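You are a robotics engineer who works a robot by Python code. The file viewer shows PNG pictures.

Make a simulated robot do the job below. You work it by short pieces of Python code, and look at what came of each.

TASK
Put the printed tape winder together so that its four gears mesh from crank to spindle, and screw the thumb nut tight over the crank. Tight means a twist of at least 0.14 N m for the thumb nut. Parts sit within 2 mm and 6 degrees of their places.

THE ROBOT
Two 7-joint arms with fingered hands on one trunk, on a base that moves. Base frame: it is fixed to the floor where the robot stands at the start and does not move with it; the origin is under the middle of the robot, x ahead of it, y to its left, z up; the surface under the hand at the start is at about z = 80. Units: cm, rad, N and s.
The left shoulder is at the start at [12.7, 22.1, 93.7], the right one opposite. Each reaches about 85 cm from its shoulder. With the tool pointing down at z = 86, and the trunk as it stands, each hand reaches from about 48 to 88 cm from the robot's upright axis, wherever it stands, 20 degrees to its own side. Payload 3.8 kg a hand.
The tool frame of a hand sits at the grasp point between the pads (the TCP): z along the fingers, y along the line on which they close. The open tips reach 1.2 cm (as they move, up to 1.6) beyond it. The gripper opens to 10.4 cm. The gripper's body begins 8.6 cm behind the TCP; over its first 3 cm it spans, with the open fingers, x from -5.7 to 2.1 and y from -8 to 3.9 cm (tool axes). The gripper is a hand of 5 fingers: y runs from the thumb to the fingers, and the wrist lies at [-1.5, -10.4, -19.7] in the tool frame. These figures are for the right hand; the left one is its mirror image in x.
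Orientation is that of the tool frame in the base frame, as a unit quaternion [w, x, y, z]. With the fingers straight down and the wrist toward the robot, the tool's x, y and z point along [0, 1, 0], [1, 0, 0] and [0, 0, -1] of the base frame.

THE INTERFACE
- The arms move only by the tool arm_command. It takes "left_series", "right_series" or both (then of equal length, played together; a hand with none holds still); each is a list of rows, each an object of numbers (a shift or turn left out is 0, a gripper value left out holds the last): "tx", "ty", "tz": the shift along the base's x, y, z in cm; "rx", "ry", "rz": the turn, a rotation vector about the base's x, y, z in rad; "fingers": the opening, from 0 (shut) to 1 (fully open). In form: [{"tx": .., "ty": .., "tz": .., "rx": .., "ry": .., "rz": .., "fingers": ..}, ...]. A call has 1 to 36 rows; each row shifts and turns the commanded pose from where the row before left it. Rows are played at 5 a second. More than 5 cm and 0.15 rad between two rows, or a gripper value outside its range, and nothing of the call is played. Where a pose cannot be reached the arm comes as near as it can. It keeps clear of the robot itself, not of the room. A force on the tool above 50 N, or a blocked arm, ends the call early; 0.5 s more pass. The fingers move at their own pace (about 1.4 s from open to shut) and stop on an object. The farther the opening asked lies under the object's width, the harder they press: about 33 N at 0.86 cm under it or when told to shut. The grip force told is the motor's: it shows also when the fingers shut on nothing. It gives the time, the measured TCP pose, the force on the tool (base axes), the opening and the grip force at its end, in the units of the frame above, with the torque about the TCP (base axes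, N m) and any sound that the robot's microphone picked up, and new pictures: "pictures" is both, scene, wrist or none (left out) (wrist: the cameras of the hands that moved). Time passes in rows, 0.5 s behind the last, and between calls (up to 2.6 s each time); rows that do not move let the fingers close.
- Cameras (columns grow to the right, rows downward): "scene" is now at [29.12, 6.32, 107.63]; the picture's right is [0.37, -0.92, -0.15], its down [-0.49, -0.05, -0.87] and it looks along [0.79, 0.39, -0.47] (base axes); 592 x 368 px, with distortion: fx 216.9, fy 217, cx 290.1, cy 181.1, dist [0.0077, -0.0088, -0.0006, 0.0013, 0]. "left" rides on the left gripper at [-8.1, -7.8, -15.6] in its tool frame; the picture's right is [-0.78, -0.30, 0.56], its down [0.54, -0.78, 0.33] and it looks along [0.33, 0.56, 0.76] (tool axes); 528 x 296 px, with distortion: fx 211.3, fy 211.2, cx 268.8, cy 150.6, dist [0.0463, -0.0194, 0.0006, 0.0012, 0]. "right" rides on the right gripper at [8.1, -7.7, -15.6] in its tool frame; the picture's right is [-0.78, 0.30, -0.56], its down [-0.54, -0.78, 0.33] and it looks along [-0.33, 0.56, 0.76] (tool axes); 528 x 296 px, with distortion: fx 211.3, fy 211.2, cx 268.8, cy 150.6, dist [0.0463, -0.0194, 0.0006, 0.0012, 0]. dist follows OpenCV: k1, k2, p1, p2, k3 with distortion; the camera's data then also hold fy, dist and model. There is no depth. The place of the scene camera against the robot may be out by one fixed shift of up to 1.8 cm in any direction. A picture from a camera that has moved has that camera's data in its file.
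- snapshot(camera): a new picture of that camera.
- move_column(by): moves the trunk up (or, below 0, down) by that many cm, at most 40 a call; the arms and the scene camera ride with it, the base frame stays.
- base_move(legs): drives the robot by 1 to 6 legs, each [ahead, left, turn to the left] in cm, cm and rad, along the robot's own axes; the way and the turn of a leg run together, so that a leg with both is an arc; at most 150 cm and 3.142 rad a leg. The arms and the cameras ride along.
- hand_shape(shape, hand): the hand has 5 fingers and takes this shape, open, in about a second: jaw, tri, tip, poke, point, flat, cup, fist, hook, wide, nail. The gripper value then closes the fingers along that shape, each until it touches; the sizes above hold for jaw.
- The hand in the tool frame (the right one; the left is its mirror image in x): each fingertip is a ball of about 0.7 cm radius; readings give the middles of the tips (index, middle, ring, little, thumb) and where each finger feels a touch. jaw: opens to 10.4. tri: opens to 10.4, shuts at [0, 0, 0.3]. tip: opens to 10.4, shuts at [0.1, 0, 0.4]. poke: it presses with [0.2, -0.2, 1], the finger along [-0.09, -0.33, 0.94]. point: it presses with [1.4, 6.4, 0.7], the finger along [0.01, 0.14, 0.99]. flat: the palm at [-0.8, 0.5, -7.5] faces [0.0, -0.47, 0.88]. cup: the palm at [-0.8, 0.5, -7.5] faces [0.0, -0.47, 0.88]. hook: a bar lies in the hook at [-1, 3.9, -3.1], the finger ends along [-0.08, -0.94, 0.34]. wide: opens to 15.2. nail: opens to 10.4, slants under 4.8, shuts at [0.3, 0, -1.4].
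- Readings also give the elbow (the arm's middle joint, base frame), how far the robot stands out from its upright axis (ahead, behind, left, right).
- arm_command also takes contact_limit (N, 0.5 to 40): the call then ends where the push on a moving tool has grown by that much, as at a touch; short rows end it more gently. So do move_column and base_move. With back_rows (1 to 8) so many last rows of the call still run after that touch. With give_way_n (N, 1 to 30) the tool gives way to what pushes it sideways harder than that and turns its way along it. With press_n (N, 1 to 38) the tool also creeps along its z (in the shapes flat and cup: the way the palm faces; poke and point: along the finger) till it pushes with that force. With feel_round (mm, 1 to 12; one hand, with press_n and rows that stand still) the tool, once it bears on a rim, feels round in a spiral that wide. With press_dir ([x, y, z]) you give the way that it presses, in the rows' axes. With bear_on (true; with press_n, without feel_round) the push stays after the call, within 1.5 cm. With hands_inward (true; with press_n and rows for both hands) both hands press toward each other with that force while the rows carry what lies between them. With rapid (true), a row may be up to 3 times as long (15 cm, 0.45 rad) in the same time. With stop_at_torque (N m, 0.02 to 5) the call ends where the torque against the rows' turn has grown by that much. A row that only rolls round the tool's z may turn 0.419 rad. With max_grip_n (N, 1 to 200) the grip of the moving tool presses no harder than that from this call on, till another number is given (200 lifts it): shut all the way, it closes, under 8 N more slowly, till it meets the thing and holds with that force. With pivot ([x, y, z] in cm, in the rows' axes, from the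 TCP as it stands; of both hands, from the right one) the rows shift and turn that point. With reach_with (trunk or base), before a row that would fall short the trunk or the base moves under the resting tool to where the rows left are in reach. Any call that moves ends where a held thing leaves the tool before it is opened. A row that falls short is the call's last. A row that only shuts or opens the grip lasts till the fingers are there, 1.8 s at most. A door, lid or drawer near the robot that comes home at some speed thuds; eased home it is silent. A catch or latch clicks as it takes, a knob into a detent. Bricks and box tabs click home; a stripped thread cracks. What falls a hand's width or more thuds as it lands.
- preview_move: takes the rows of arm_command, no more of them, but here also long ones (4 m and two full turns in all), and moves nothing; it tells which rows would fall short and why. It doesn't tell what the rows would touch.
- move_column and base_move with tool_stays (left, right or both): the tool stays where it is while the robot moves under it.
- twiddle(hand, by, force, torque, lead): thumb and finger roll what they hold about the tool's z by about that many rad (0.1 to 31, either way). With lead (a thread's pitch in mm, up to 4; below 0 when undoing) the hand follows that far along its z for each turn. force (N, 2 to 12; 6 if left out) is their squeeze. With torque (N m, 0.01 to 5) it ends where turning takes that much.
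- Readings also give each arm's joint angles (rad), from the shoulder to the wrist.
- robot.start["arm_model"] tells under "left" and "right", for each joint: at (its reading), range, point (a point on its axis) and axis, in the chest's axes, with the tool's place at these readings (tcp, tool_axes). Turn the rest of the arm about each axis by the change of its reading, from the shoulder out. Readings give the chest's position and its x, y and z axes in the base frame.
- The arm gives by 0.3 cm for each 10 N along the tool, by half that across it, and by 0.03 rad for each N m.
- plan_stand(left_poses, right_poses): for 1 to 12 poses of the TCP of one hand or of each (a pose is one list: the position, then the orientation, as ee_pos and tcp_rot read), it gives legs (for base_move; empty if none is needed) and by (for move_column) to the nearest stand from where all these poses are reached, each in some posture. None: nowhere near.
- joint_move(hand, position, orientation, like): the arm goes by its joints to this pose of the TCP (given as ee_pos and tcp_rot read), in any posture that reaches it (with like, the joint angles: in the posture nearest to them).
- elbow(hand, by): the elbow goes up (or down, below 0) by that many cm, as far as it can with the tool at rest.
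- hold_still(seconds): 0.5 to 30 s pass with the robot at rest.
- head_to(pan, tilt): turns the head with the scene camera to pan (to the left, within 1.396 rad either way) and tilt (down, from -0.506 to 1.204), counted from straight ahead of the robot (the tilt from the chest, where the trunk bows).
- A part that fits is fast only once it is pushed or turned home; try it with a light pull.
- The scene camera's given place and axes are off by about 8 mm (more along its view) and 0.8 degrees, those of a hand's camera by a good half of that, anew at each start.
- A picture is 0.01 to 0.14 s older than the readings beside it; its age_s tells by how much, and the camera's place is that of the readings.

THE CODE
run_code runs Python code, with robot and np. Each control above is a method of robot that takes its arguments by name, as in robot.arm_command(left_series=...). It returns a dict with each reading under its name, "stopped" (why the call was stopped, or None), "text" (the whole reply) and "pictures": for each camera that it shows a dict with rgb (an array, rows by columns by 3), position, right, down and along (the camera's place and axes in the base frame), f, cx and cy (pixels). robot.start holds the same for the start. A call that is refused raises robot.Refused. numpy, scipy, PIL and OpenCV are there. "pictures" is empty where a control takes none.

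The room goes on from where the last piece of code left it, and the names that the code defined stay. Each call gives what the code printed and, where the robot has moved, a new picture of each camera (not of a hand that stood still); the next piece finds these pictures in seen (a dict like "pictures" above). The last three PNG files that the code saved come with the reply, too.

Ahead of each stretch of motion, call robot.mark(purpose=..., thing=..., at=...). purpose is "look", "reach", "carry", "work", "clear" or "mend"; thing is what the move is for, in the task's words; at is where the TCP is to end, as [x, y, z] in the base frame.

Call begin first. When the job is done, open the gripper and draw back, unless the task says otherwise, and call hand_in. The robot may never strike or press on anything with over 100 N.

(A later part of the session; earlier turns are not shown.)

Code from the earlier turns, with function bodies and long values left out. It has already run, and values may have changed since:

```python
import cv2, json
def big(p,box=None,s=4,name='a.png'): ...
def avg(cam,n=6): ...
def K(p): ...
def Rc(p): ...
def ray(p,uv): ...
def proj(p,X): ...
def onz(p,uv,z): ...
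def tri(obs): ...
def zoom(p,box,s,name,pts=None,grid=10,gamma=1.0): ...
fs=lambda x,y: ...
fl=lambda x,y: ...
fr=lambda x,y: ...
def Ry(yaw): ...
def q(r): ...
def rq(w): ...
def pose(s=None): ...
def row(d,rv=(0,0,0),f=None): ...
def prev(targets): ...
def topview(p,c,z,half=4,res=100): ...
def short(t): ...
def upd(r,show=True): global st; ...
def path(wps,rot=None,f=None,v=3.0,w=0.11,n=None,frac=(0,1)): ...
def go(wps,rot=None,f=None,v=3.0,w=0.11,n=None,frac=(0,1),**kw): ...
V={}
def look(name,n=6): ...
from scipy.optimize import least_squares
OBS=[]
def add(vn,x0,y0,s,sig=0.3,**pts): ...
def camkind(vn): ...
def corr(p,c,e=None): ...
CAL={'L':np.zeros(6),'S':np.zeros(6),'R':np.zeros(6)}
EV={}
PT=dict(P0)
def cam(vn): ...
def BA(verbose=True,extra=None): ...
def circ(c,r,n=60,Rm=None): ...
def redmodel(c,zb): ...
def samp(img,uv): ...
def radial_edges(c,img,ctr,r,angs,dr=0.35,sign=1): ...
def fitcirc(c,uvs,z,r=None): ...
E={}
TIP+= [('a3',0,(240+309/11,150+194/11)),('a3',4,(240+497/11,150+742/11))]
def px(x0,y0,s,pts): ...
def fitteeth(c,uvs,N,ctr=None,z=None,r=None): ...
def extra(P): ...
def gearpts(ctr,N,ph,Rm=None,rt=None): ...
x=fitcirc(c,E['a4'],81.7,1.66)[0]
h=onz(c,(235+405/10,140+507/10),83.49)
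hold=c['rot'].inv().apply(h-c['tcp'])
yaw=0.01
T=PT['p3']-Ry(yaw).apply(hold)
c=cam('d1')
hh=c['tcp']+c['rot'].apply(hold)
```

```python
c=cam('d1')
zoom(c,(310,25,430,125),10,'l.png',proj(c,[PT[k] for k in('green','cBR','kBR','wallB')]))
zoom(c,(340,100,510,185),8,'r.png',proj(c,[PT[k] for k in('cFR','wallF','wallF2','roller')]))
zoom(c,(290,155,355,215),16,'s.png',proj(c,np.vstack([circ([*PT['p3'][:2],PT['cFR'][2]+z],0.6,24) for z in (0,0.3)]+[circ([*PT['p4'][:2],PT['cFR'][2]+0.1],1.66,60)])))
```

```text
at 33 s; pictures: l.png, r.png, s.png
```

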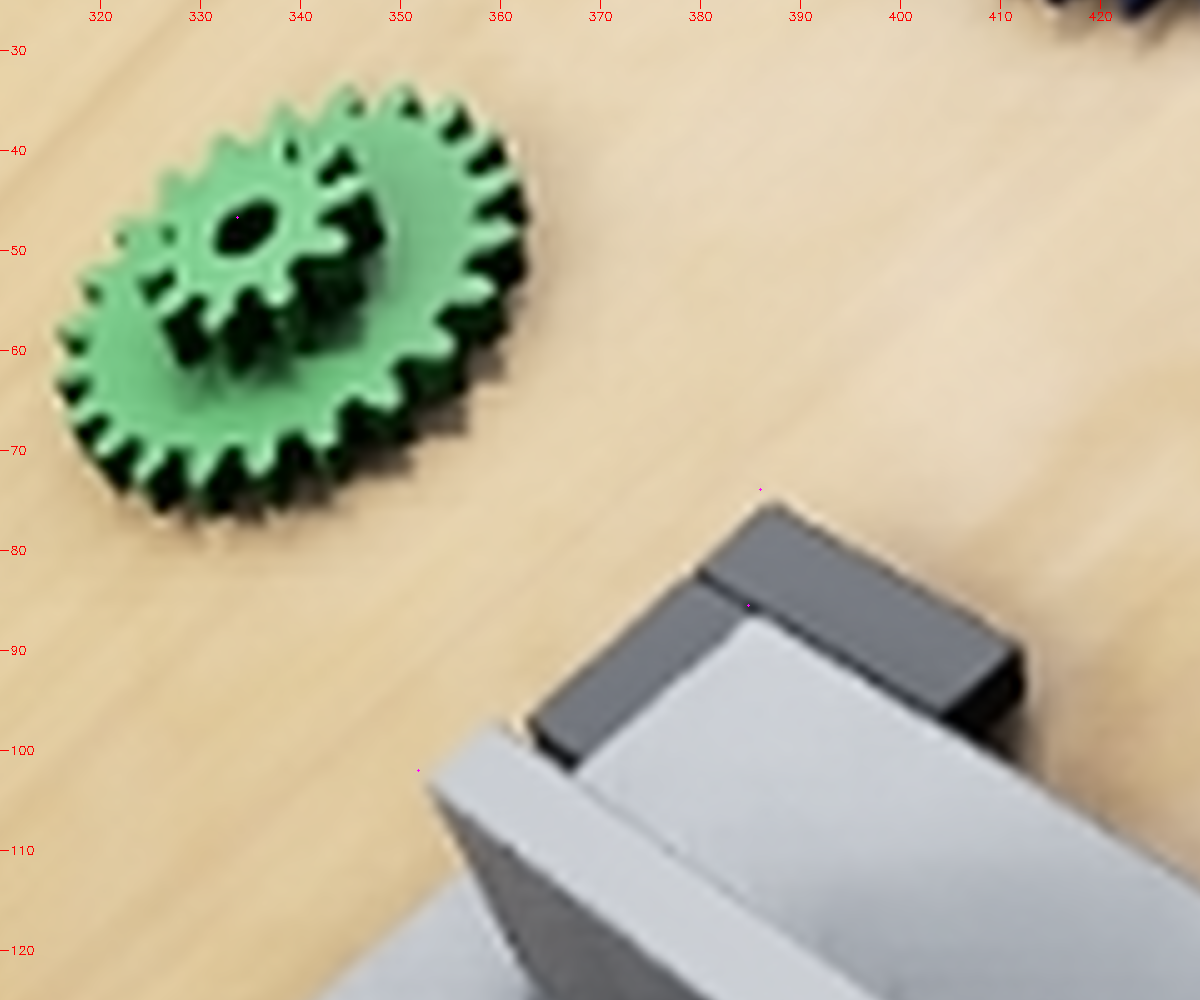

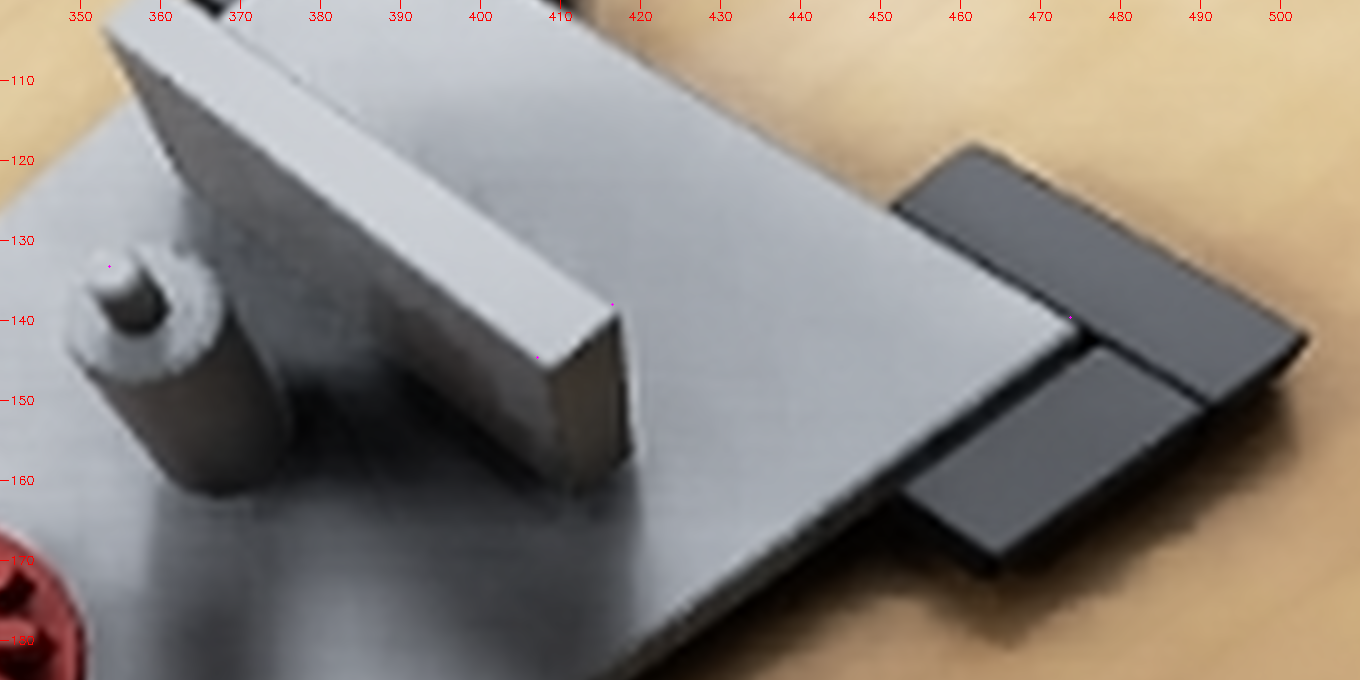

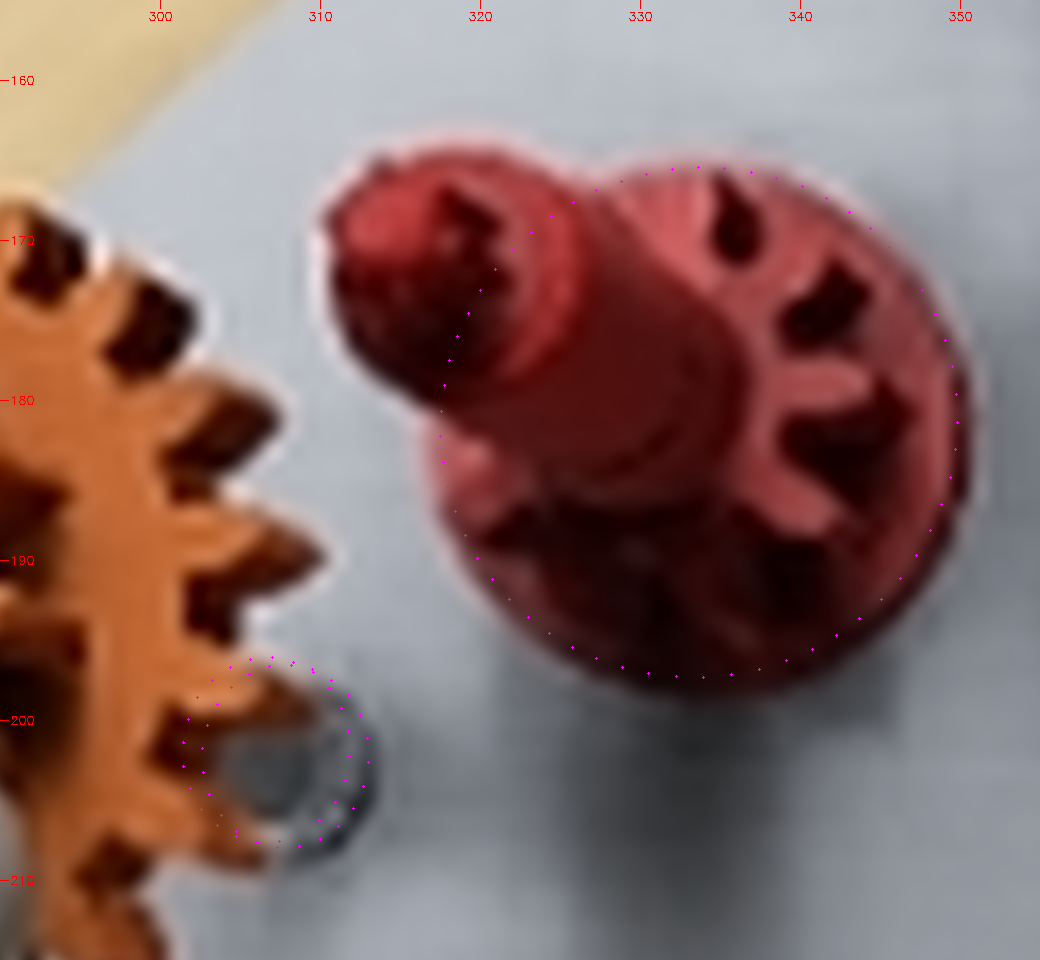

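```python
import inspect
SIGV=np.array([.07]*3+[.0025]*3)
def BA(verbose=True,extra=None,only=None):
    names=sorted({o[0] for o in OBS}); views=sorted({o[1] for o in OBS})
    for k in names:
        if k not in PT: PT[k]=tri([(cam(o[1]),o[2]) for o in OBS if o[0]==k])[0]
    by={v:[o for o in OBS if o[1]==v] for v in views}
    def unpack(x):
        C={k:x[6*i:6*i+6] for i,k in enumerate('LSR')}
        E={v:x[18+6*i:24+6*i] for i,v in enumerate(views)}
        o=18+6*len(views); return C,E,{k:x[o+3*i:o+3*i+3] for i,k in enumerate(names)}
    def res(x):
        C,E,P=unpack(x);r=[]
        for v in views:
            c=corr(V[v],C[camkind(v)],E[v])
            r.append(((proj(c,[P[o[0]] for o in by[v]])-np.array([o[2] for o in by[v]]))/np.array([o[3] for o in by[v]])[:,None]).ravel())
            r.append(E[v]/SIGV)
        for v,i,uv in TIP:
            c=corr(V[v],C['L']); r.append((proj(c,V[v]['tcp']+V[v]['rot'].apply(V[v]['tips'][i]))[0]-uv)/1.0)
        r+= [C['L']/np.array([.3]*3+[.006]*3),C['R']/np.array([.3]*3+[.006]*3),C['S']/np.array([.8]*3+[.012]*3)]
        r.append(np.array([P['cFL'][2]-P['cFR'][2],P['cFL'][2]-P['cBR'][2],P['wallF'][2]-P['wallB'][2],P['wallF'][2]-P['wallF2'][2]])/0.02)
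        if extra: r.append(extra(P))
        return np.concatenate(r)
    x0=np.concatenate([CAL[k] for k in 'LSR']+[EV.get(v,np.zeros(6)) for v in views]+[PT[k] for k in names])
    so=least_squares(res,x0,loss='soft_l1',f_scale=2,x_scale='jac',max_nfev=30)
    C,E,P=unpack(so.x);CAL.update(C);EV.update(E);PT.update(P)
    print('cost',round(so.cost,1),len(so.fun)-len(so.x),'L',C['L'].round(4))
    for v in views:
        if only is None or v in only:print(v,E[v].round(4))
    for k in names:
        if only is None or k in only:print(k,P[k].round(2),'maxerr',max(np.abs(proj(cam(o[1]),P[k])[0]-o[2]).max() for o in OBS if o[0]==k).round(1))
add('d1',310,25,10,green=(246,227),kBR=(773,501),cBR=(753,614),wallB=(425,783))
add('d1',340,100,8,cFR=(1078,326),wallF=(546,366),wallF2=(621,309),roller=(113,274))
add('d1',290,155,16,0.5,red4=(386,226))
add('c2',235,140,10,orange=(424,521))
BA(extra=extra)
c=cam('c2');print(onz(c,(235+424/10,140+521/10),PT['orange'][2]))
c=cam('d1');zt=PT['orange'][2]+88.79-83.33
h=onz(c,(235+363/9,130+546/9),zt);print('hole',h,'post',PT['p3'])
w=px(235,130,9,[(638,525),(630,613),(603,700),(622,437),(570,372),(502,337),(438,329),(232,524),(222,600),(233,680)])
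print(fitteeth(c,w,18,h-[0,0,1.04]),fitteeth(c,w,18,z=zt-1.04))
print(fitteeth(c,px(290,155,16,[(875,378),(830,524),(800,240),(690,160),(432,470)]),10,np.r_[PT['p4'][:2],84]))
```

```text
cost 36.4 156 L [-0.2873  0.1834  0.3987 -0.0019  0.0036 -0.0009]
a1 [ 0.0047 -0.0333  0.011   0.001   0.0022  0.0003]
a2 [ 0.0001 -0.0401  0.0037  0.0001 -0.0001  0.0007]
a3 [ 0.0283  0.0077  0.0188 -0.      0.      0.    ]
b1 [ 0.068   0.0574 -0.1063  0.0006  0.0002 -0.0004]
b2 [-0.0438  0.0085 -0.0288 -0.0002 -0.0001  0.0003]
b3 [-0.0912  0.0081 -0.0419  0.0004  0.0003 -0.0008]
c1 [-0.0635 -0.0655  0.0333 -0.0005 -0.001  -0.0011]
c2 [ 0.0097  0.0249  0.0177  0.      0.     -0.    ]
d1 [ 0.0586  0.0062  0.0421 -0.0001 -0.0023  0.0003]
l0 [ 0.0197  0.0291  0.012  -0.0012  0.0003  0.0009]
r0 [-0.0012 -0.0069  0.014  -0.0003 -0.0002  0.0007]
s0 [-0.0041 -0.0017  0.0026  0.0001  0.0002  0.    ]
s1 [ 0.0044  0.0021  0.001  -0.0001 -0.0002 -0.0002]
blue [67.21 11.03 83.31] maxerr 0.1
cBR [61.35 19.97 82.72] maxerr 0.6
cFL [47.5  43.65 82.72] maxerr 0.5
cFR [52.63 18.21 82.72] maxerr 0.7
crankhole [74.59 48.12 82.43] maxerr 0.2
green [69.93 21.26 83.43] maxerr 0.2
kBR [62.55 19.12 82.58] maxerr 0.3
knob [76.11 51.99 85.07] maxerr 0.9
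nut [45.95 49.43 82.89] maxerr 0.1
orange [54.78 55.09 83.43] maxerr 0.3
p1 [52.67 40.41 87.88] maxerr 0.4
p1b [52.55 40.35 83.14] maxerr 0.2
p2 [53.43 36.72 86.1 ] maxerr 0.2
p3 [54.23 32.73 85.22] maxerr 0.3
p4 [54.93 29.27 84.78] maxerr 0.2
p4b [54.93 29.27 82.77] maxerr 1.0
red [79.75 29.58 86.92] maxerr 0.2
red2 [74.53 36.46 86.71] maxerr 0.2
red4 [54.9  29.28 87.94] maxerr 0.4
roller [55.75 25.09 87.91] maxerr 0.5
wallB [58.96 23.74 87.03] maxerr 0.4
wallF [53.22 22.59 87.03] maxerr 0.3
wallF2 [53.34 21.87 87.03] maxerr 0.3
[54.78119401 55.0832241  83.43438214]
hole [54.50807696 32.9093435  88.89438214] post [54.23454133 32.73072439 85.21744899]
(array([54.50808739, 32.90933368, 87.90362443,  2.4311272 , -0.13471107]), np.float64(0.28991996803988673)) (array([54.53841847, 32.92334637, 87.85438214,  2.43458649, -0.1355879 ]), np.float64(0.2820529794542176))
(array([54.93364271, 29.26948283, 84.30350526,  1.42919299, -0.20401577]), np.float64(0.8963496757175963))
at 33 s; pictures: none, as the robot has not moved
```

```python
rows=[row([-0.14,-0.09,-0.4],[0,-0.002,0.008]),row([-0.14,-0.09,-0.4],[0,-0.002,0.007]),row([0,0,-0.45]),row([0,0,-0.4])]+[row([0,0,-0.3])]*6+[row([0,0,-0.25])]*4
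print(sum(r['tz'] for r in rows))
upd(robot.arm_command(left_series=rows,contact_limit=3.5))
p=look('d2');c=cam('d2')
X=np.vstack([circ([*PT['p3'][:2],83.02+1.75],0.42,16),circ(PT['red4'],0.3,12)])
zoom(c,(240,130,350,235),10,'l.png',proj(c,X),gamma=0.8)
```

```text
-4.45
t 34.6 stop stopped in row 8 (left hand): the force on the tool changed by as much as was asked; the commanded pose now lies on the row's line, as far along as the tool got pos [54.37 32.6  86.79] rot [0.    0.003 0.024] F [0.3, 0.6, 0.4] T [0.01, -0.04, -0.02] w 2.19 g 8.5
  left_fingertips: [[0.01, 1.53, 0.43], [0.82, -0.19, -5.87], [2.5, -0.49, -6.5], [3.69, -0.51, -6.95], [0.06, -1.95, 0.18]]
  left_touch: [[0.02, 1.25, 0.34], -, -, -, [0.1, -1.49, 0.34]]
  left_joint angles: [-0.168, 1.745, 0.953, 2.098, 1.454, -1.311, 0.712]
  left joints allow a turn about the tool's z of: [2.967, -2.443]
  stopped in row 8 (left hand): the force on the tool changed by as much as was asked; the commanded pose now lies on the row's line, as far along as the tool got
at 35 s; pictures: scene, left, l.png
```

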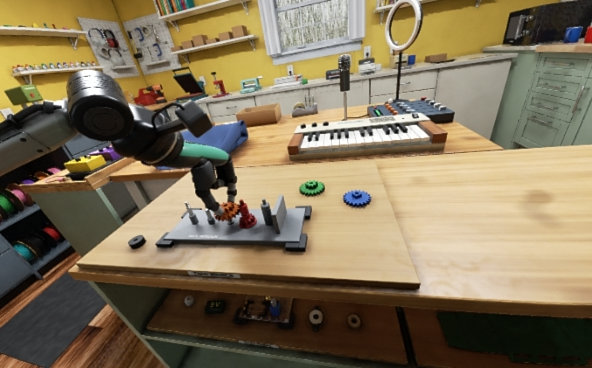

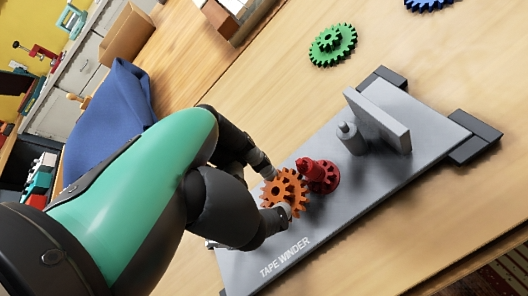

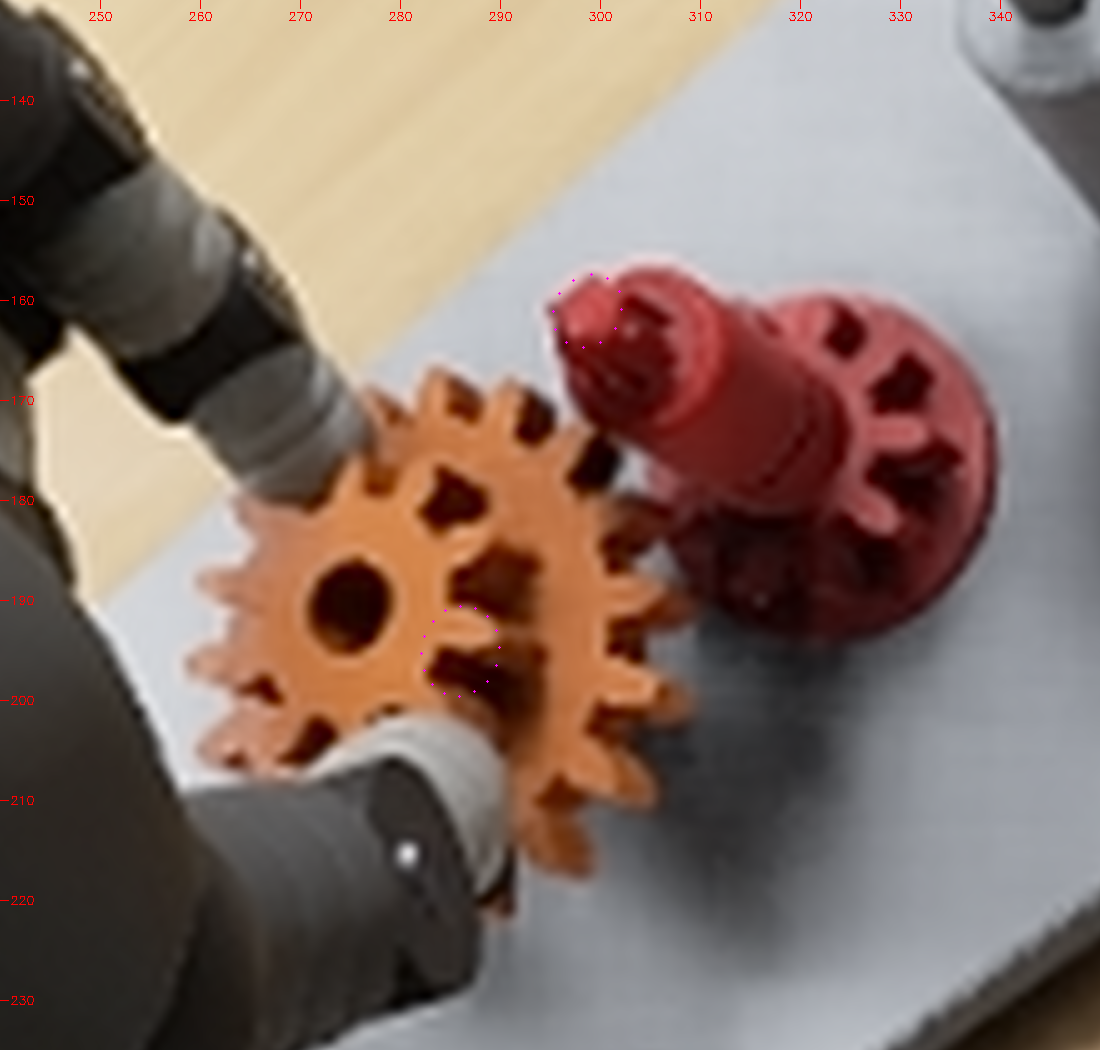

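```python
def darkctr(c,uv,rad=7,ch=None):
    im=c['rgb'].max(2) if ch is None else c['rgb'][...,ch]
    u0,v0=uv
    for it in range(3):
        xs=np.arange(-rad,rad+.01,0.125);U,W=np.meshgrid(u0+xs,v0+xs);val=samp(im,np.dstack([U,W]))
        n=len(xs)//2;lo=np.percentile(val[n-10:n+10,n-10:n+10],30);hi=np.percentile(val,65)
        m=(val<(lo+hi)/2).astype('uint8');k,lab=cv2.connectedComponents(m);mm=lab==lab[n,n]
        u0,v0=U[mm].mean(),W[mm].mean()
    return np.array([u0,v0]),np.sqrt(mm.sum()/np.pi)*0.125
def track(vn,ref,keys,half=7,sig=0.3):
    c=cam(vn);r=cam(ref);out={}
    for k in keys:
        g=np.linspace(-1,1,41)*half*np.linalg.norm(PT[k]-c['position'])/211
        X=PT[k]+np.stack([*np.meshgrid(g,g),np.zeros((41,41))],-1).reshape(-1,3)
        a=proj(r,X);b=proj(c,X);o=[x for x in OBS if x[0]==k and x[1]==ref]
        if o:a=a+(np.array(o[0][2])-proj(r,PT[k])[0])
        if b.min()<1 or b[:,0].max()>526 or b[:,1].max()>294:continue
        A=samp(r['rgb'].mean(2),a);A=(A-A.mean())/A.std();im=c['rgb'].mean(2)
        def f(d):
            B=samp(im,b+d);return (B-B.mean())/B.std()-A
        so=min([least_squares(f,d0,diff_step=None) for d0 in([0.01,0.01],[1.5,1.5],[-1.5,-1.5])],key=lambda s:s.cost)
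        ncc=1-so.cost/len(A);print(k,so.x.round(2),round(ncc,3))
        if ncc>0.93: OBS.append((k,vn,tuple(proj(c,PT[k])[0]+so.x),sig))
track('d2','d1',['green','kBR','cBR','cFR','wallF','wallF2','roller','wallB'],half=4)
add('d2',240,130,10,0.5,red4=(589,308))
BA(extra=extra,only=['d1','d2','p3'])
for vn in('c2','c3','d1','d2'):
    c=cam(vn);uv,rad=darkctr(c,(275.5,190.7));zt=PT['orange'][2]+(c['tcp'][2]-83.33 if vn[0]=='d' else 0)
    h=onz(c,uv,zt);print(vn,uv.round(2),rad.round(2),h.round(3))
c=cam('d2');w=px(240,130,10,[(655,590),(657,690),(622,783),(640,500),(583,425),(510,378),(435,368),(198,580),(187,662),(197,750)])
print(fitteeth(c,w,18,h-[0,0,1.04]))
```

```text
green [0.13 0.77] 0.993
kBR [0.12 1.02] 0.99
cBR [-0.56  0.79] 0.992
cFR [-0.64  0.93] 0.993
wallF [-0.66  0.86] 0.991
wallF2 [-0.14  0.52] 0.995
roller [-0.56  0.54] 0.983
wallB [-0.45  0.79] 0.951
cost 40.5 174 L [-0.2882  0.188   0.4058 -0.0021  0.0035 -0.0007]
d1 [ 0.0577  0.0117  0.0388  0.0003 -0.0018  0.0002]
d2 [ 0.0018 -0.036   0.0244 -0.0011 -0.0015  0.0005]
p3 [54.23 32.74 85.21] maxerr 0.3
c2 [277.41 191.79] 4.05 [54.814 55.091 83.415]
c3 [275.64 190.69] 4.18 [54.755 54.944 83.415]
d1 [275.35 190.82] 4.28 [54.503 32.926 88.875]
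d2 [275.  190.6] 4.28 [54.211 32.592 86.875]
(array([54.21059434, 32.59197575, 85.87941526,  2.44899256, -0.1443846 ]), np.float64(0.40975303086787485))
at 35 s; pictures: none, as the robot has not moved
```

```python
rows=[row([0.02,0.15,0.12]),row([0,0,0])]+[row([0,0,-0.15])]*3+[row([0,0,-0.28])]*7
print(sum(r['tz'] for r in rows))
upd(robot.arm_command(left_series=rows,contact_limit=3.5))
p=look('d3');c=cam('d3')
X=np.vstack([circ([*PT['p3'][:2],83.02+1.75],0.42,16),circ(PT['red4'],0.3,12)])
zoom(c,(240,130,350,235),10,'l.png',proj(c,X),gamma=0.8)
```

```text
-2.29
t 37.7 stop stopped in row 12 (left hand): the force on the tool changed by as much as was asked; the commanded pose now lies on the row's line, as far along as the tool got pos [54.36 32.89 84.71] rot [0.    0.003 0.024] F [0.9, -0.1, 0.2] T [0.05, -0.03, -0.05] w 2.22 g 8.6
  left_fingertips: [[0.01, 1.53, 0.43], [0.82, -0.19, -5.87], [2.5, -0.49, -6.5], [3.69, -0.51, -6.95], [0.06, -1.95, 0.18]]
  left_touch: [[-0.02, 1.26, 0.34], -, -, -, [-0.03, -1.5, 0.26]]
  left_joint angles: [-0.183, 1.714, 0.92, 2.122, 1.41, -1.278, 0.719]
  left joints allow a turn about the tool's z of: [3.316, -2.443]
  stopped in row 12 (left hand): the force on the tool changed by as much as was asked; the commanded pose now lies on the row's line, as far along as the tool got
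at 38 s; pictures: scene, left, l.png
```

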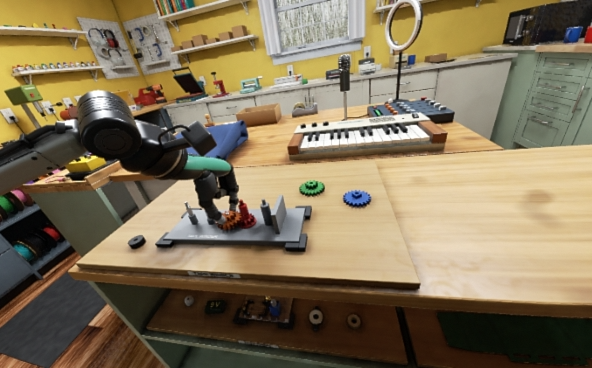

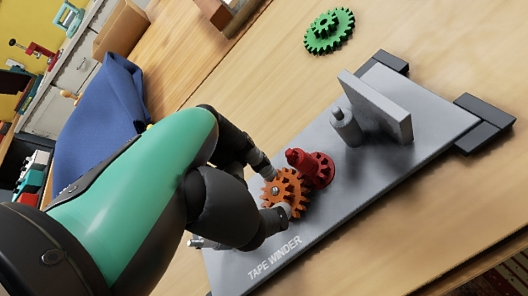

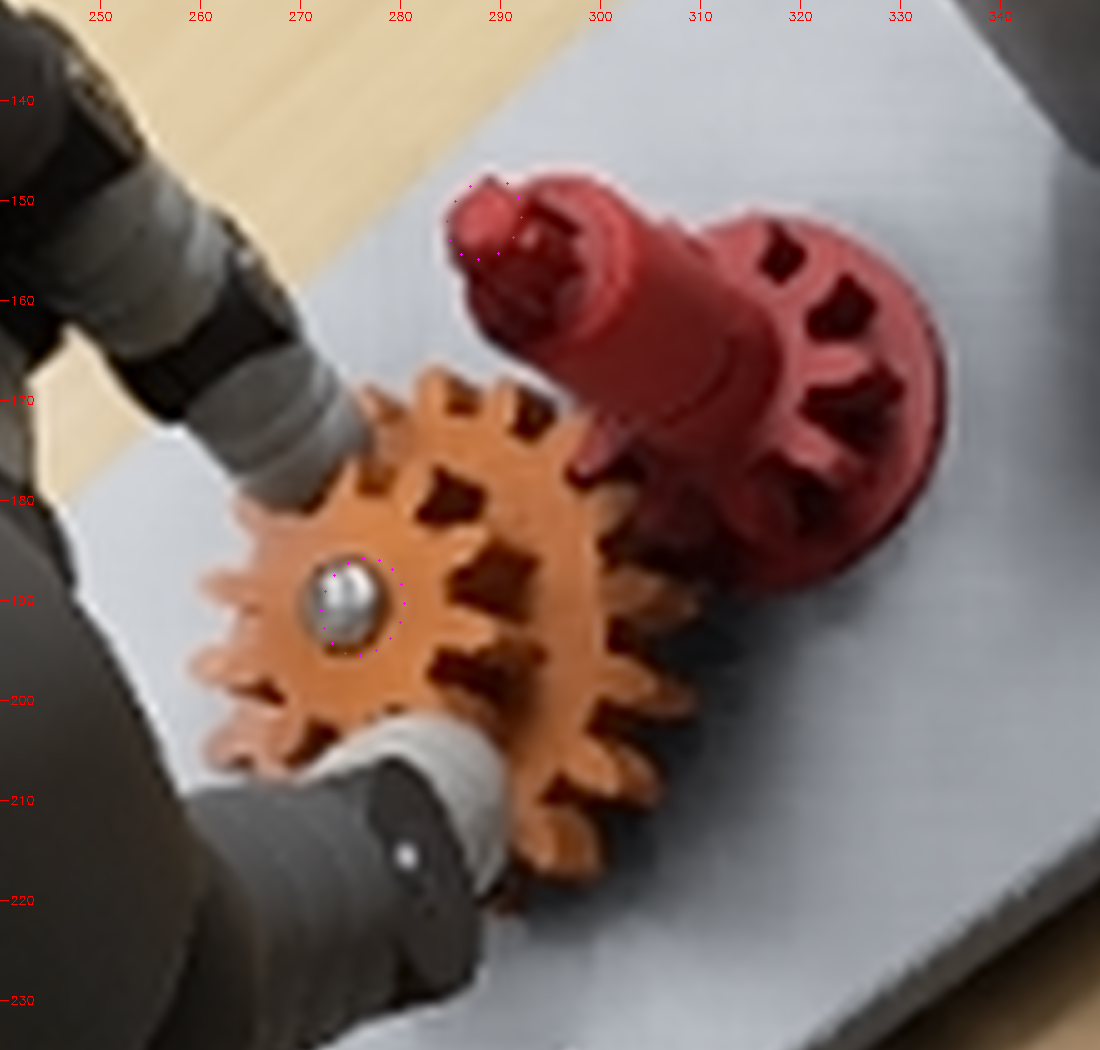

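```python
robot.mark(purpose='clear',thing='orange gear',at=[55.0,32.7,89.0])
upd(robot.arm_command(left_series=[row([0,0,0],f=0.42),row([0,0,0.1],f=0.42),row([0,0,1.0]),row([0.1,0,1.7]),row([0.6,-0.2,1.5])]))
p=look('d4');c=cam('d4')
zoom(c,(270,150,360,240),12,'l.png',proj(c,np.vstack([circ(PT['p3'],0.3,12),circ(PT['red4'],0.3,12)])),gamma=0.8)
c=cam('a2');g=PT['green']
print(fitteeth(c,px(380,220,10,[(455,360),(337,402),(303,518),(346,655),(605,392),(750,507),(806,652)]),10,g))
print(fitteeth(c,px(380,220,10,[(420,148),(305,167),(205,215),(137,285),(105,378),(97,484),(127,600),(540,163),(675,205),(812,283),(935,398),(1025,525),(1075,660)]),22,g-[0,0,1]))
```

```text
t 40.0 stop None pos [55.03 32.85 89.  ] rot [0.    0.006 0.024] F [0.6, 0.5, -0.1] T [-0.01, -0.03, 0.0] w 4.48 g 0.1
  left_fingertips: [[-0.07, 2.86, 0.38], [0.87, -0.42, -4.69], [2.51, -0.74, -5.55], [3.75, -0.79, -6.19], [-0.1, -2.9, 0.33]]
  left_joint angles: [-0.133, 1.796, 0.958, 2.039, 1.51, -1.326, 0.686]
  left joints allow a turn about the tool's z of: [2.618, -2.269]
(array([69.93201796, 21.25938279, 83.47702833,  1.45427094, -0.15830431]), np.float64(0.2721033128458487))
(array([69.93200948, 21.25935919, 82.37661725,  2.95448502,  0.04744546]), np.float64(0.29835897201769557))
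at 40 s; pictures: scene, left, l.png
```

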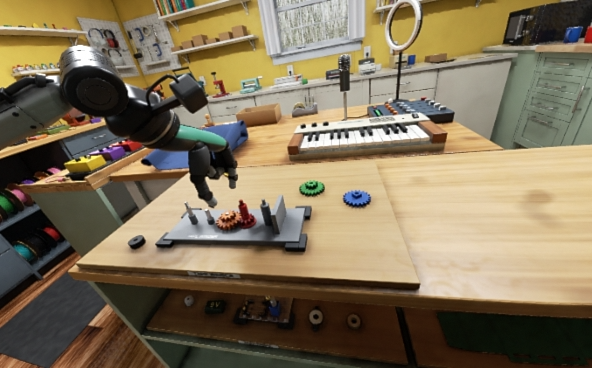

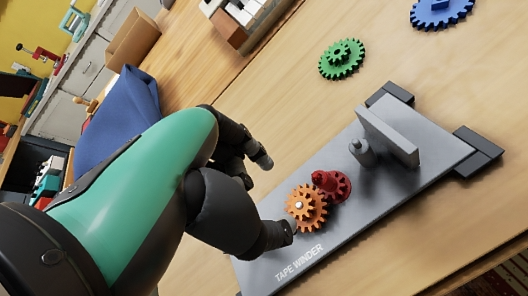

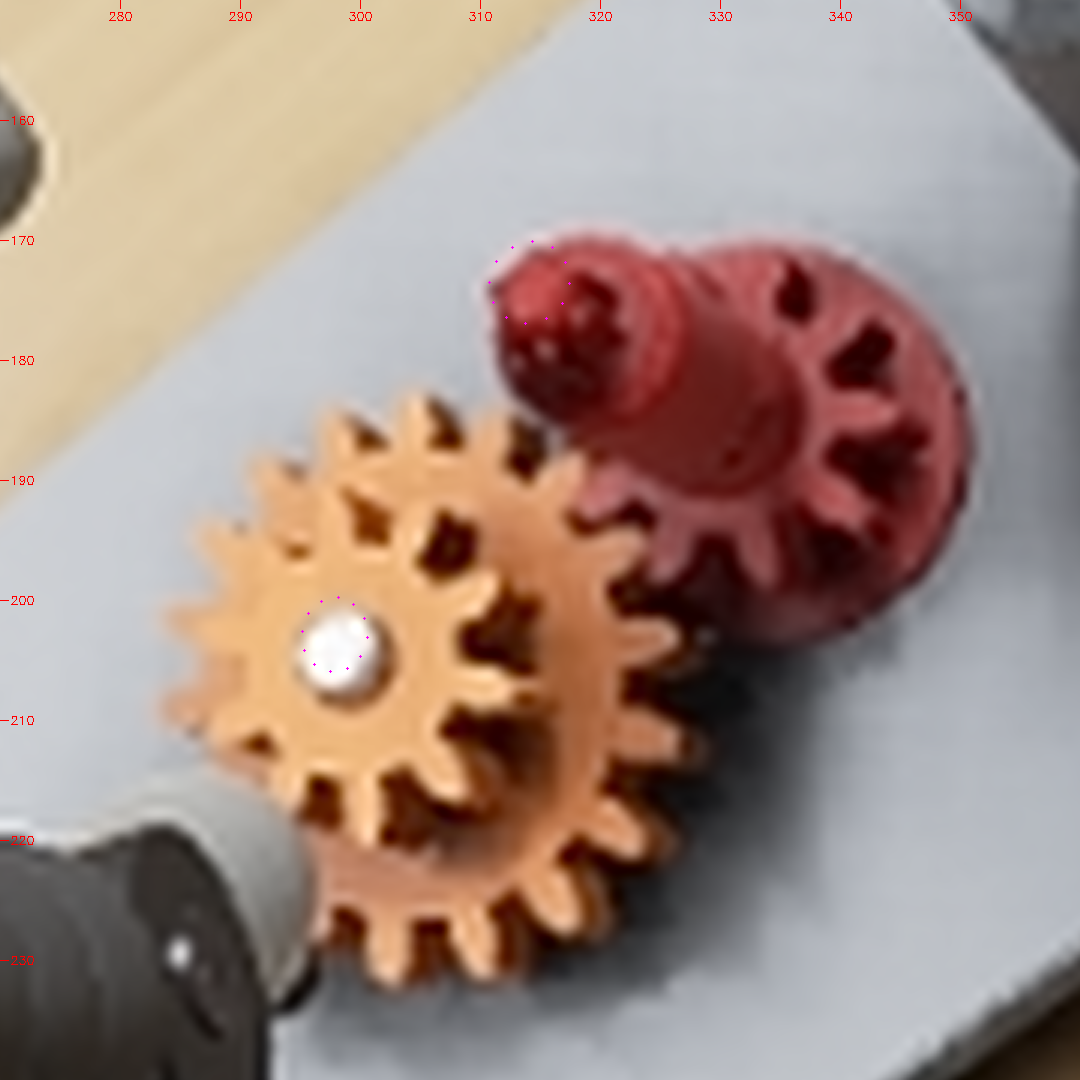

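```python
track('d4','d1',['green','kBR','cBR','cFR','wallF','wallF2','roller','wallB'],half=4)
track('d3','d2',['green','kBR','cBR','cFR','wallF','wallF2','roller','wallB'],half=4)
add('d4',270,150,12,0.4,red4=(537,290),p3=(338,652))
add('d3',240,130,10,0.5,red4=(487,220),p3=(346,600))
BA(extra=extra,only=['d3','d4','p1','p2','p3','p4','green','cFR'])
c=cam('d4');op=fitteeth(c,px(270,150,12,[(515,686),(466,797),(368,846),(278,812),(497,572),(412,497)]),10,np.r_[PT['p3'][:2],85]);print(op)
print(fitteeth(c,px(270,150,12,[(682,640),(688,745),(650,850),(580,930),(487,982),(390,985),(648,540),(580,457),(495,410),(415,392),(332,405),(255,455),(195,525),(163,612)]),18,np.r_[PT['p3'][:2],84]))
yaw=0.156
T=PT['green']-Ry(yaw).apply([-0.2,-0.33,0]);T[2]=83.4;print(T)
robot.mark(purpose='reach',thing='green gear',at=T.tolist())
go([[59,31,90.0],[67.5,23.8,88.5],T+[0,0,2.2],T],yaw,f=0.42,v=2.4,frac=(0,0.8))
p=look('e1');c=cam('e1')
zoom(c,(235,140,335,240),10,'l.png',proj(c,np.vstack([circ(PT['green'],0.42,16),gearpts(PT['green'],10,-0.158),gearpts(PT['green']-[0,0,1.04],22,0.047)])))
uv,rad=darkctr(c,proj(c,PT['green'])[0]);h=onz(c,uv,PT['green'][2]);print(uv,rad,h,c['rot'].inv().apply(h-c['tcp']))
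```

```text
green [0.87 0.03] 0.989
kBR [1.22 0.34] 0.997
cBR [0.68 0.74] 0.961
cFR [1.38 1.23] 0.962
wallF [0.93 1.36] 0.987
wallF2 [1.   1.03] 0.993
roller [0.22 1.13] 0.982
wallB [0.44 1.16] 0.982
green [ 0.07 -0.53] 0.988
kBR [ 0.56 -0.66] 0.995
cBR [-0.39 -0.19] 0.957
cFR [-0.28 -0.21] 0.963
wallF [-0.44  0.15] 0.994
wallF2 [-0.15 -0.17] 0.995
roller [-0.65 -0.15] 0.994
wallB [-0.26  0.37] 0.959
cost 52.1 214 L [-0.2799  0.1814  0.4197 -0.0017  0.0039 -0.001 ]
d3 [-0.0278 -0.0026  0.0266  0.0024  0.0012  0.0003]
d4 [ 0.0867 -0.009  -0.0079  0.001  -0.0008  0.002 ]
cFR [52.63 18.23 82.69] maxerr 0.6
green [69.93 21.25 83.4 ] maxerr 0.3
p1 [52.67 40.43 87.86] maxerr 0.5
p2 [53.42 36.74 86.07] maxerr 0.3
p3 [54.23 32.76 85.13] maxerr 0.8
p4 [54.93 29.28 84.76] maxerr 0.2
(array([54.22552266, 32.7615677 , 84.94820893,  1.47527017, -0.28588871]), np.float64(0.4972517052677717))
(array([54.22546905, 32.76161229, 83.87133425,  2.48164984, -0.12489942]), np.float64(0.571639306611482))
[70.22255627 21.50294711 83.4       ]
t 43.1 stop None pos [70.4  21.47 83.56] rot [ 0.001 -0.004  0.161] F [0.6, 0.7, 0.0] T [0.01, 0.0, -0.01] w 4.48 g 0.1
  left_fingertips: [[-0.07, 2.86, 0.38], [0.87, -0.42, -4.69], [2.51, -0.74, -5.55], [3.66, -0.92, -6.17], [-0.1, -2.9, 0.33]]
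  left_joint angles: [-0.504, 2.473, 0.955, 1.541, 1.506, -1.038, 1.03]
  left joints allow a turn about the tool's z of: [1.571, -0.698]
[278.17020201 193.51283466] 4.286309454900645 [69.84099134 21.13328797 83.40396788] [-0.24269768 -0.60651237  0.15314136]
at 43 s; pictures: scene, left, l.png
```

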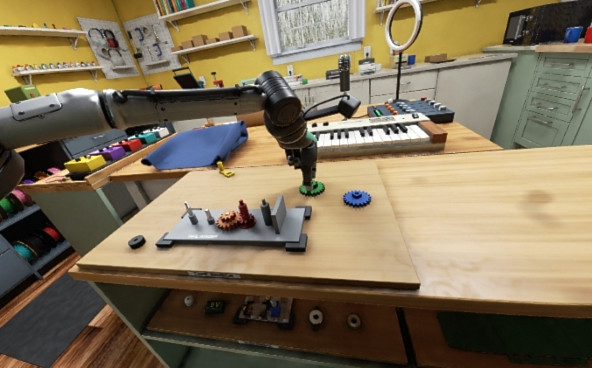

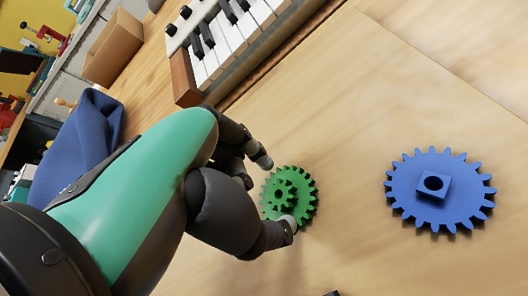

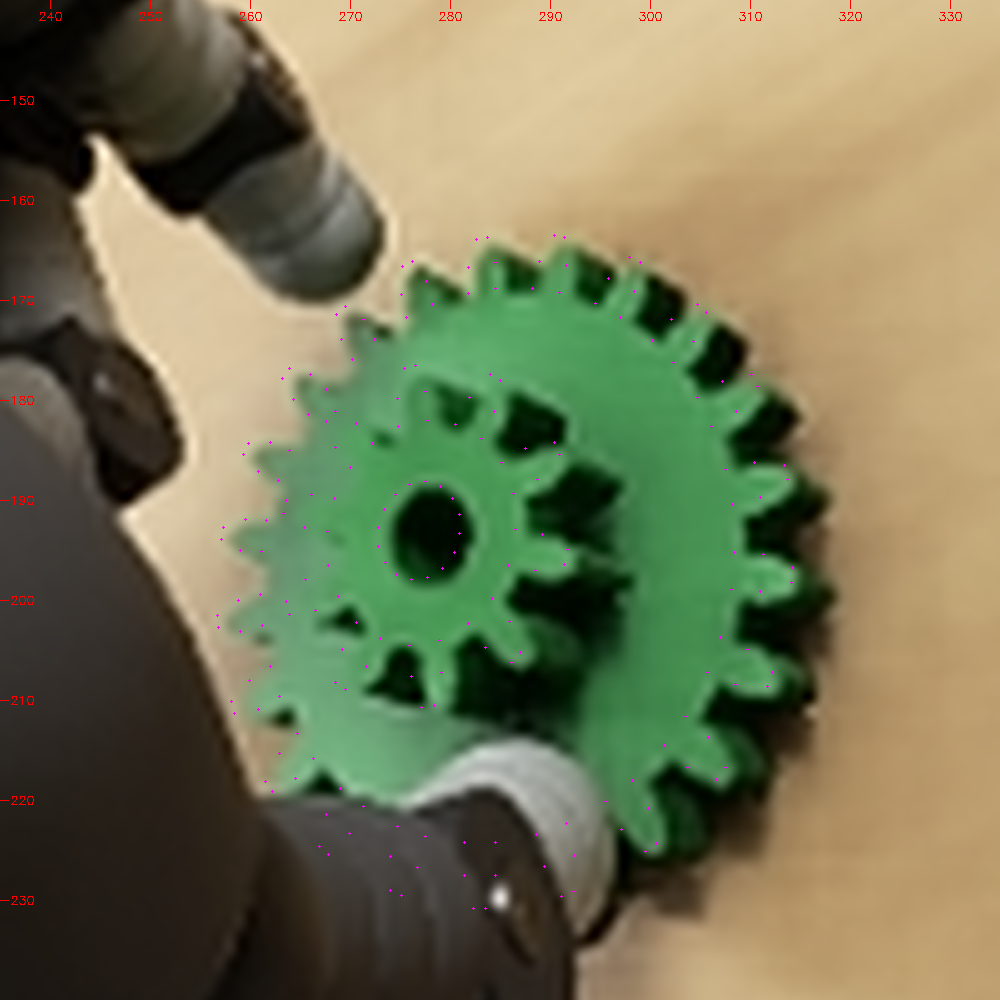

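```python
upd(robot.arm_command(left_series=[row([-0.13,-0.02,-0.13],f=0.34),row([-0.12,-0.02,-0.12],f=0.34),row([0,0,0],f=0.0)],max_grip_n=14))
p=look('e2');c=cam('e2')
uv,rad=darkctr(c,(275.6,190.7));h=onz(c,uv,PT['green'][2]);hold=c['rot'].inv().apply(h-c['tcp']);print(uv,rad,h,hold)
zoom(c,(235,140,335,240),10,'l.png',proj(c,np.vstack([circ(h,0.42,16),gearpts(h,10,-0.158),gearpts(h-[0,0,1.04],22,0.047)])))
zoom(cam('e1'),(375,135,505,245),9,'r.png',proj(cam('e1'),[PT['blue']]))
def mesh(pA,NA,phA,pB,NB,near):
    # tooth phase of wheel B (nearest to near) that meshes with pinion A
    th=np.arctan2(pB[1]-pA[1],pB[0]-pA[0]);sA=2*np.pi/NA;sB=2*np.pi/NB
    dA=(phA-th+sA/2)%sA-sA/2
    t=th+np.pi-dA*NA/NB+sB/2
    return near+(t-near+sB/2)%sB-sB/2
print(mesh(PT['p4'],10,-0.155,PT['p3'],18,-0.13))
print(mesh(PT['p3'],10,-0.286,PT['p2'],22,0.047))
```

```text
t 44.6 stop None pos [69.98 21.35 83.35] rot [-0.001 -0.007  0.159] F [0.1, -1.3, 1.7] T [0.01, -0.03, -0.02] w 1.76 g 12.4
  left_fingertips: [[0.04, 1.79, 0.51], [0.92, -0.34, -4.79], [2.51, -0.74, -5.55], [3.54, -0.76, -6.19], [0.0, -2.05, 0.33]]
  left_touch: [[-0.1, 1.51, 0.8], -, -, -, [-0.12, -1.6, 0.43]]
  left_joint angles: [-0.501, 2.464, 0.951, 1.56, 1.496, -1.031, 1.045]
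  left joints allow a turn about the tool's z of: [1.571, -0.698]
[275.5669206  191.26770798] 4.306567596378517 [69.80785251 21.1756984  83.40396788] [-0.14504643 -0.19712755 -0.05505088]
-0.12767561334956304
-0.008376194109312923
at 45 s; pictures: scene, left, l.png, r.png
```

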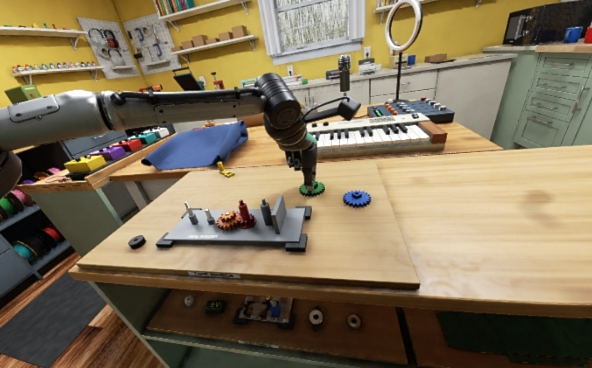

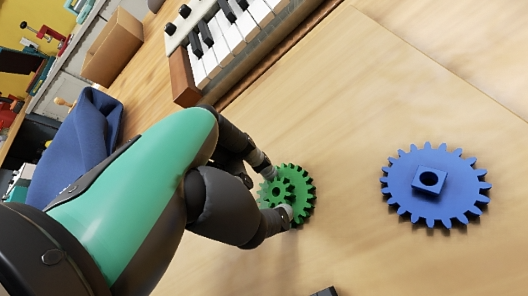

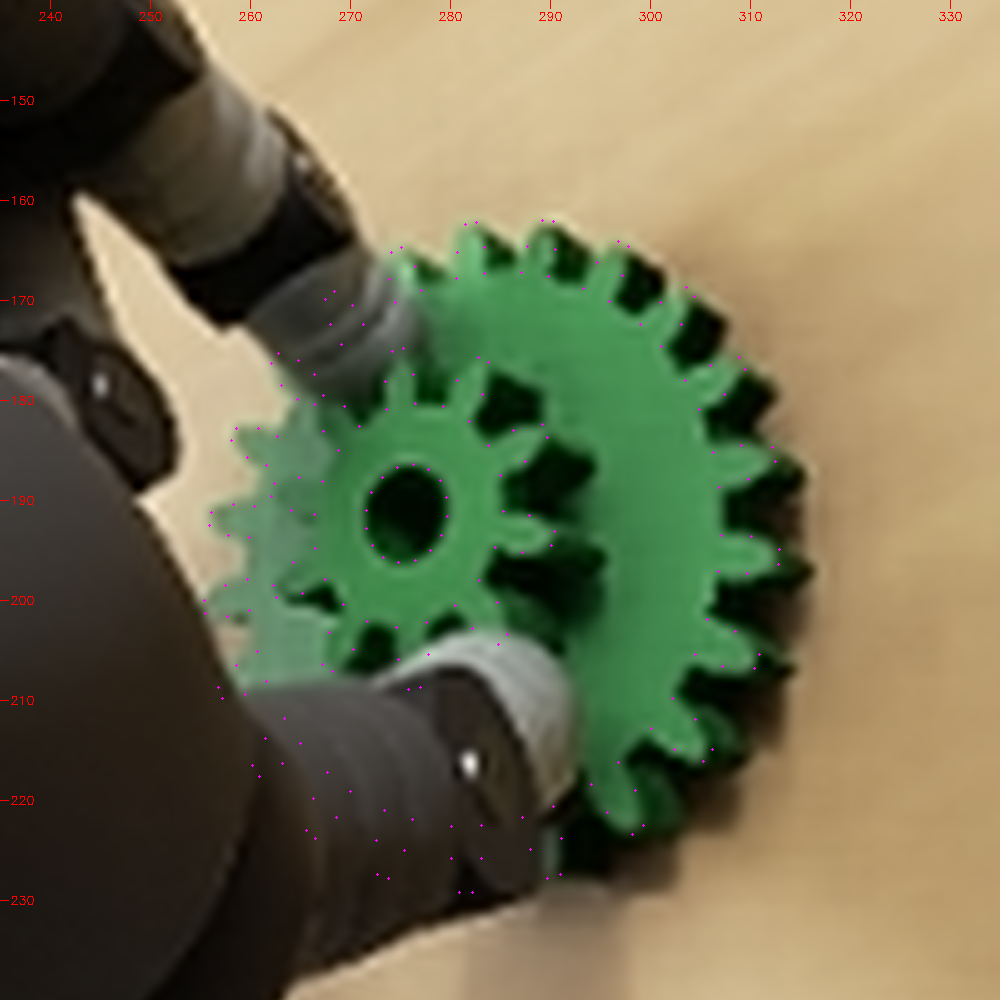

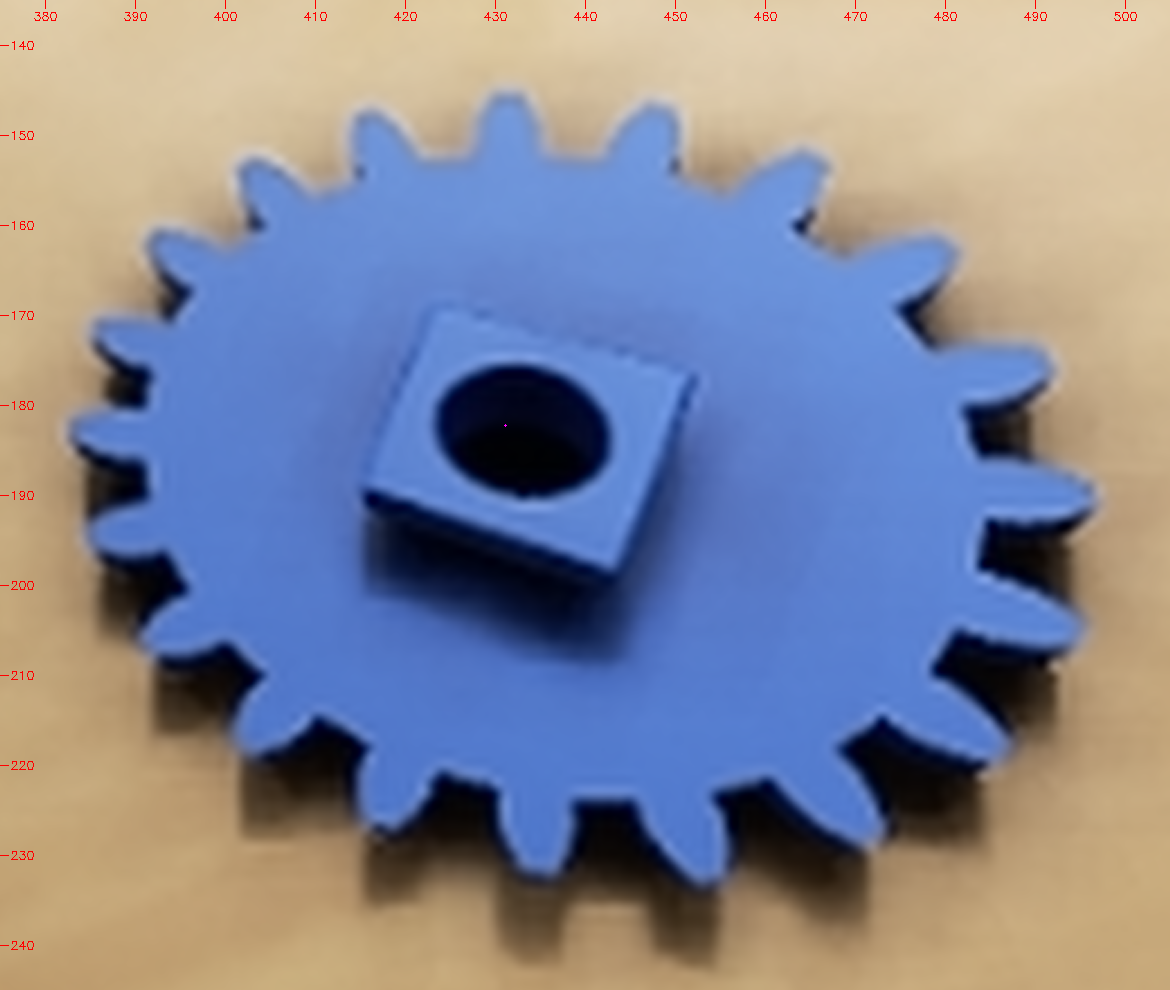

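```python
yaw=0.104
hold=np.array([-0.24,-0.33,-0.1])
T=PT['p2']-Ry(yaw).apply(hold)+[0,-0.05,0];T[2]=PT['p2'][2]+0.6+1.65;print(T)
robot.mark(purpose='carry',thing='green gear',at=[T[0],T[1],85.6])
rows=path([[70,21.4,85.0],[66,26,89.3],[57.5,35,90.7],T+[0.3,-0.1,2.0],T+[0,0,1.0],T],yaw,v=2.2)
upd(robot.arm_command(left_series=rows))
p=look('f1');c=cam('f1')
uv,rad=darkctr(c,(275.6,190.7));print(uv,rad)
hh=onz(c,uv,c['tcp'][2]+0.1)
zoom(c,(235,130,365,250),9,'l.png',proj(c,np.vstack([circ(hh,0.42,16),gearpts(hh-[0,0,1.04],22,-0.008),circ(PT['red4'],0.3,12),circ(PT['p3'],0.3,12)])))
```

```text
[53.72530291 36.96095435 88.31900584]
t 48.6 stop None pos [53.85 36.99 88.29] rot [0.004 0.001 0.108] F [1.5, 0.2, -0.7] T [0.04, 0.01, -0.03] w 1.97 g 14.1
  left_fingertips: [[-0.06, 1.66, 0.46], [0.78, -0.2, -5.87], [2.58, -0.44, -6.56], [3.73, -0.55, -7.02], [-0.08, -1.87, 0.3]]
  left_touch: [[-0.12, 1.25, 0.43], -, -, -, [-0.07, -1.47, 0.28]]
  left_joint angles: [-0.089, 1.672, 0.918, 2.059, 1.429, -1.386, 0.674]
  left joints allow a turn about the tool's z of: [2.793, -2.443]
[275.75151616 190.37509351] 4.314644220533152
at 49 s; pictures: scene, left, l.png
```

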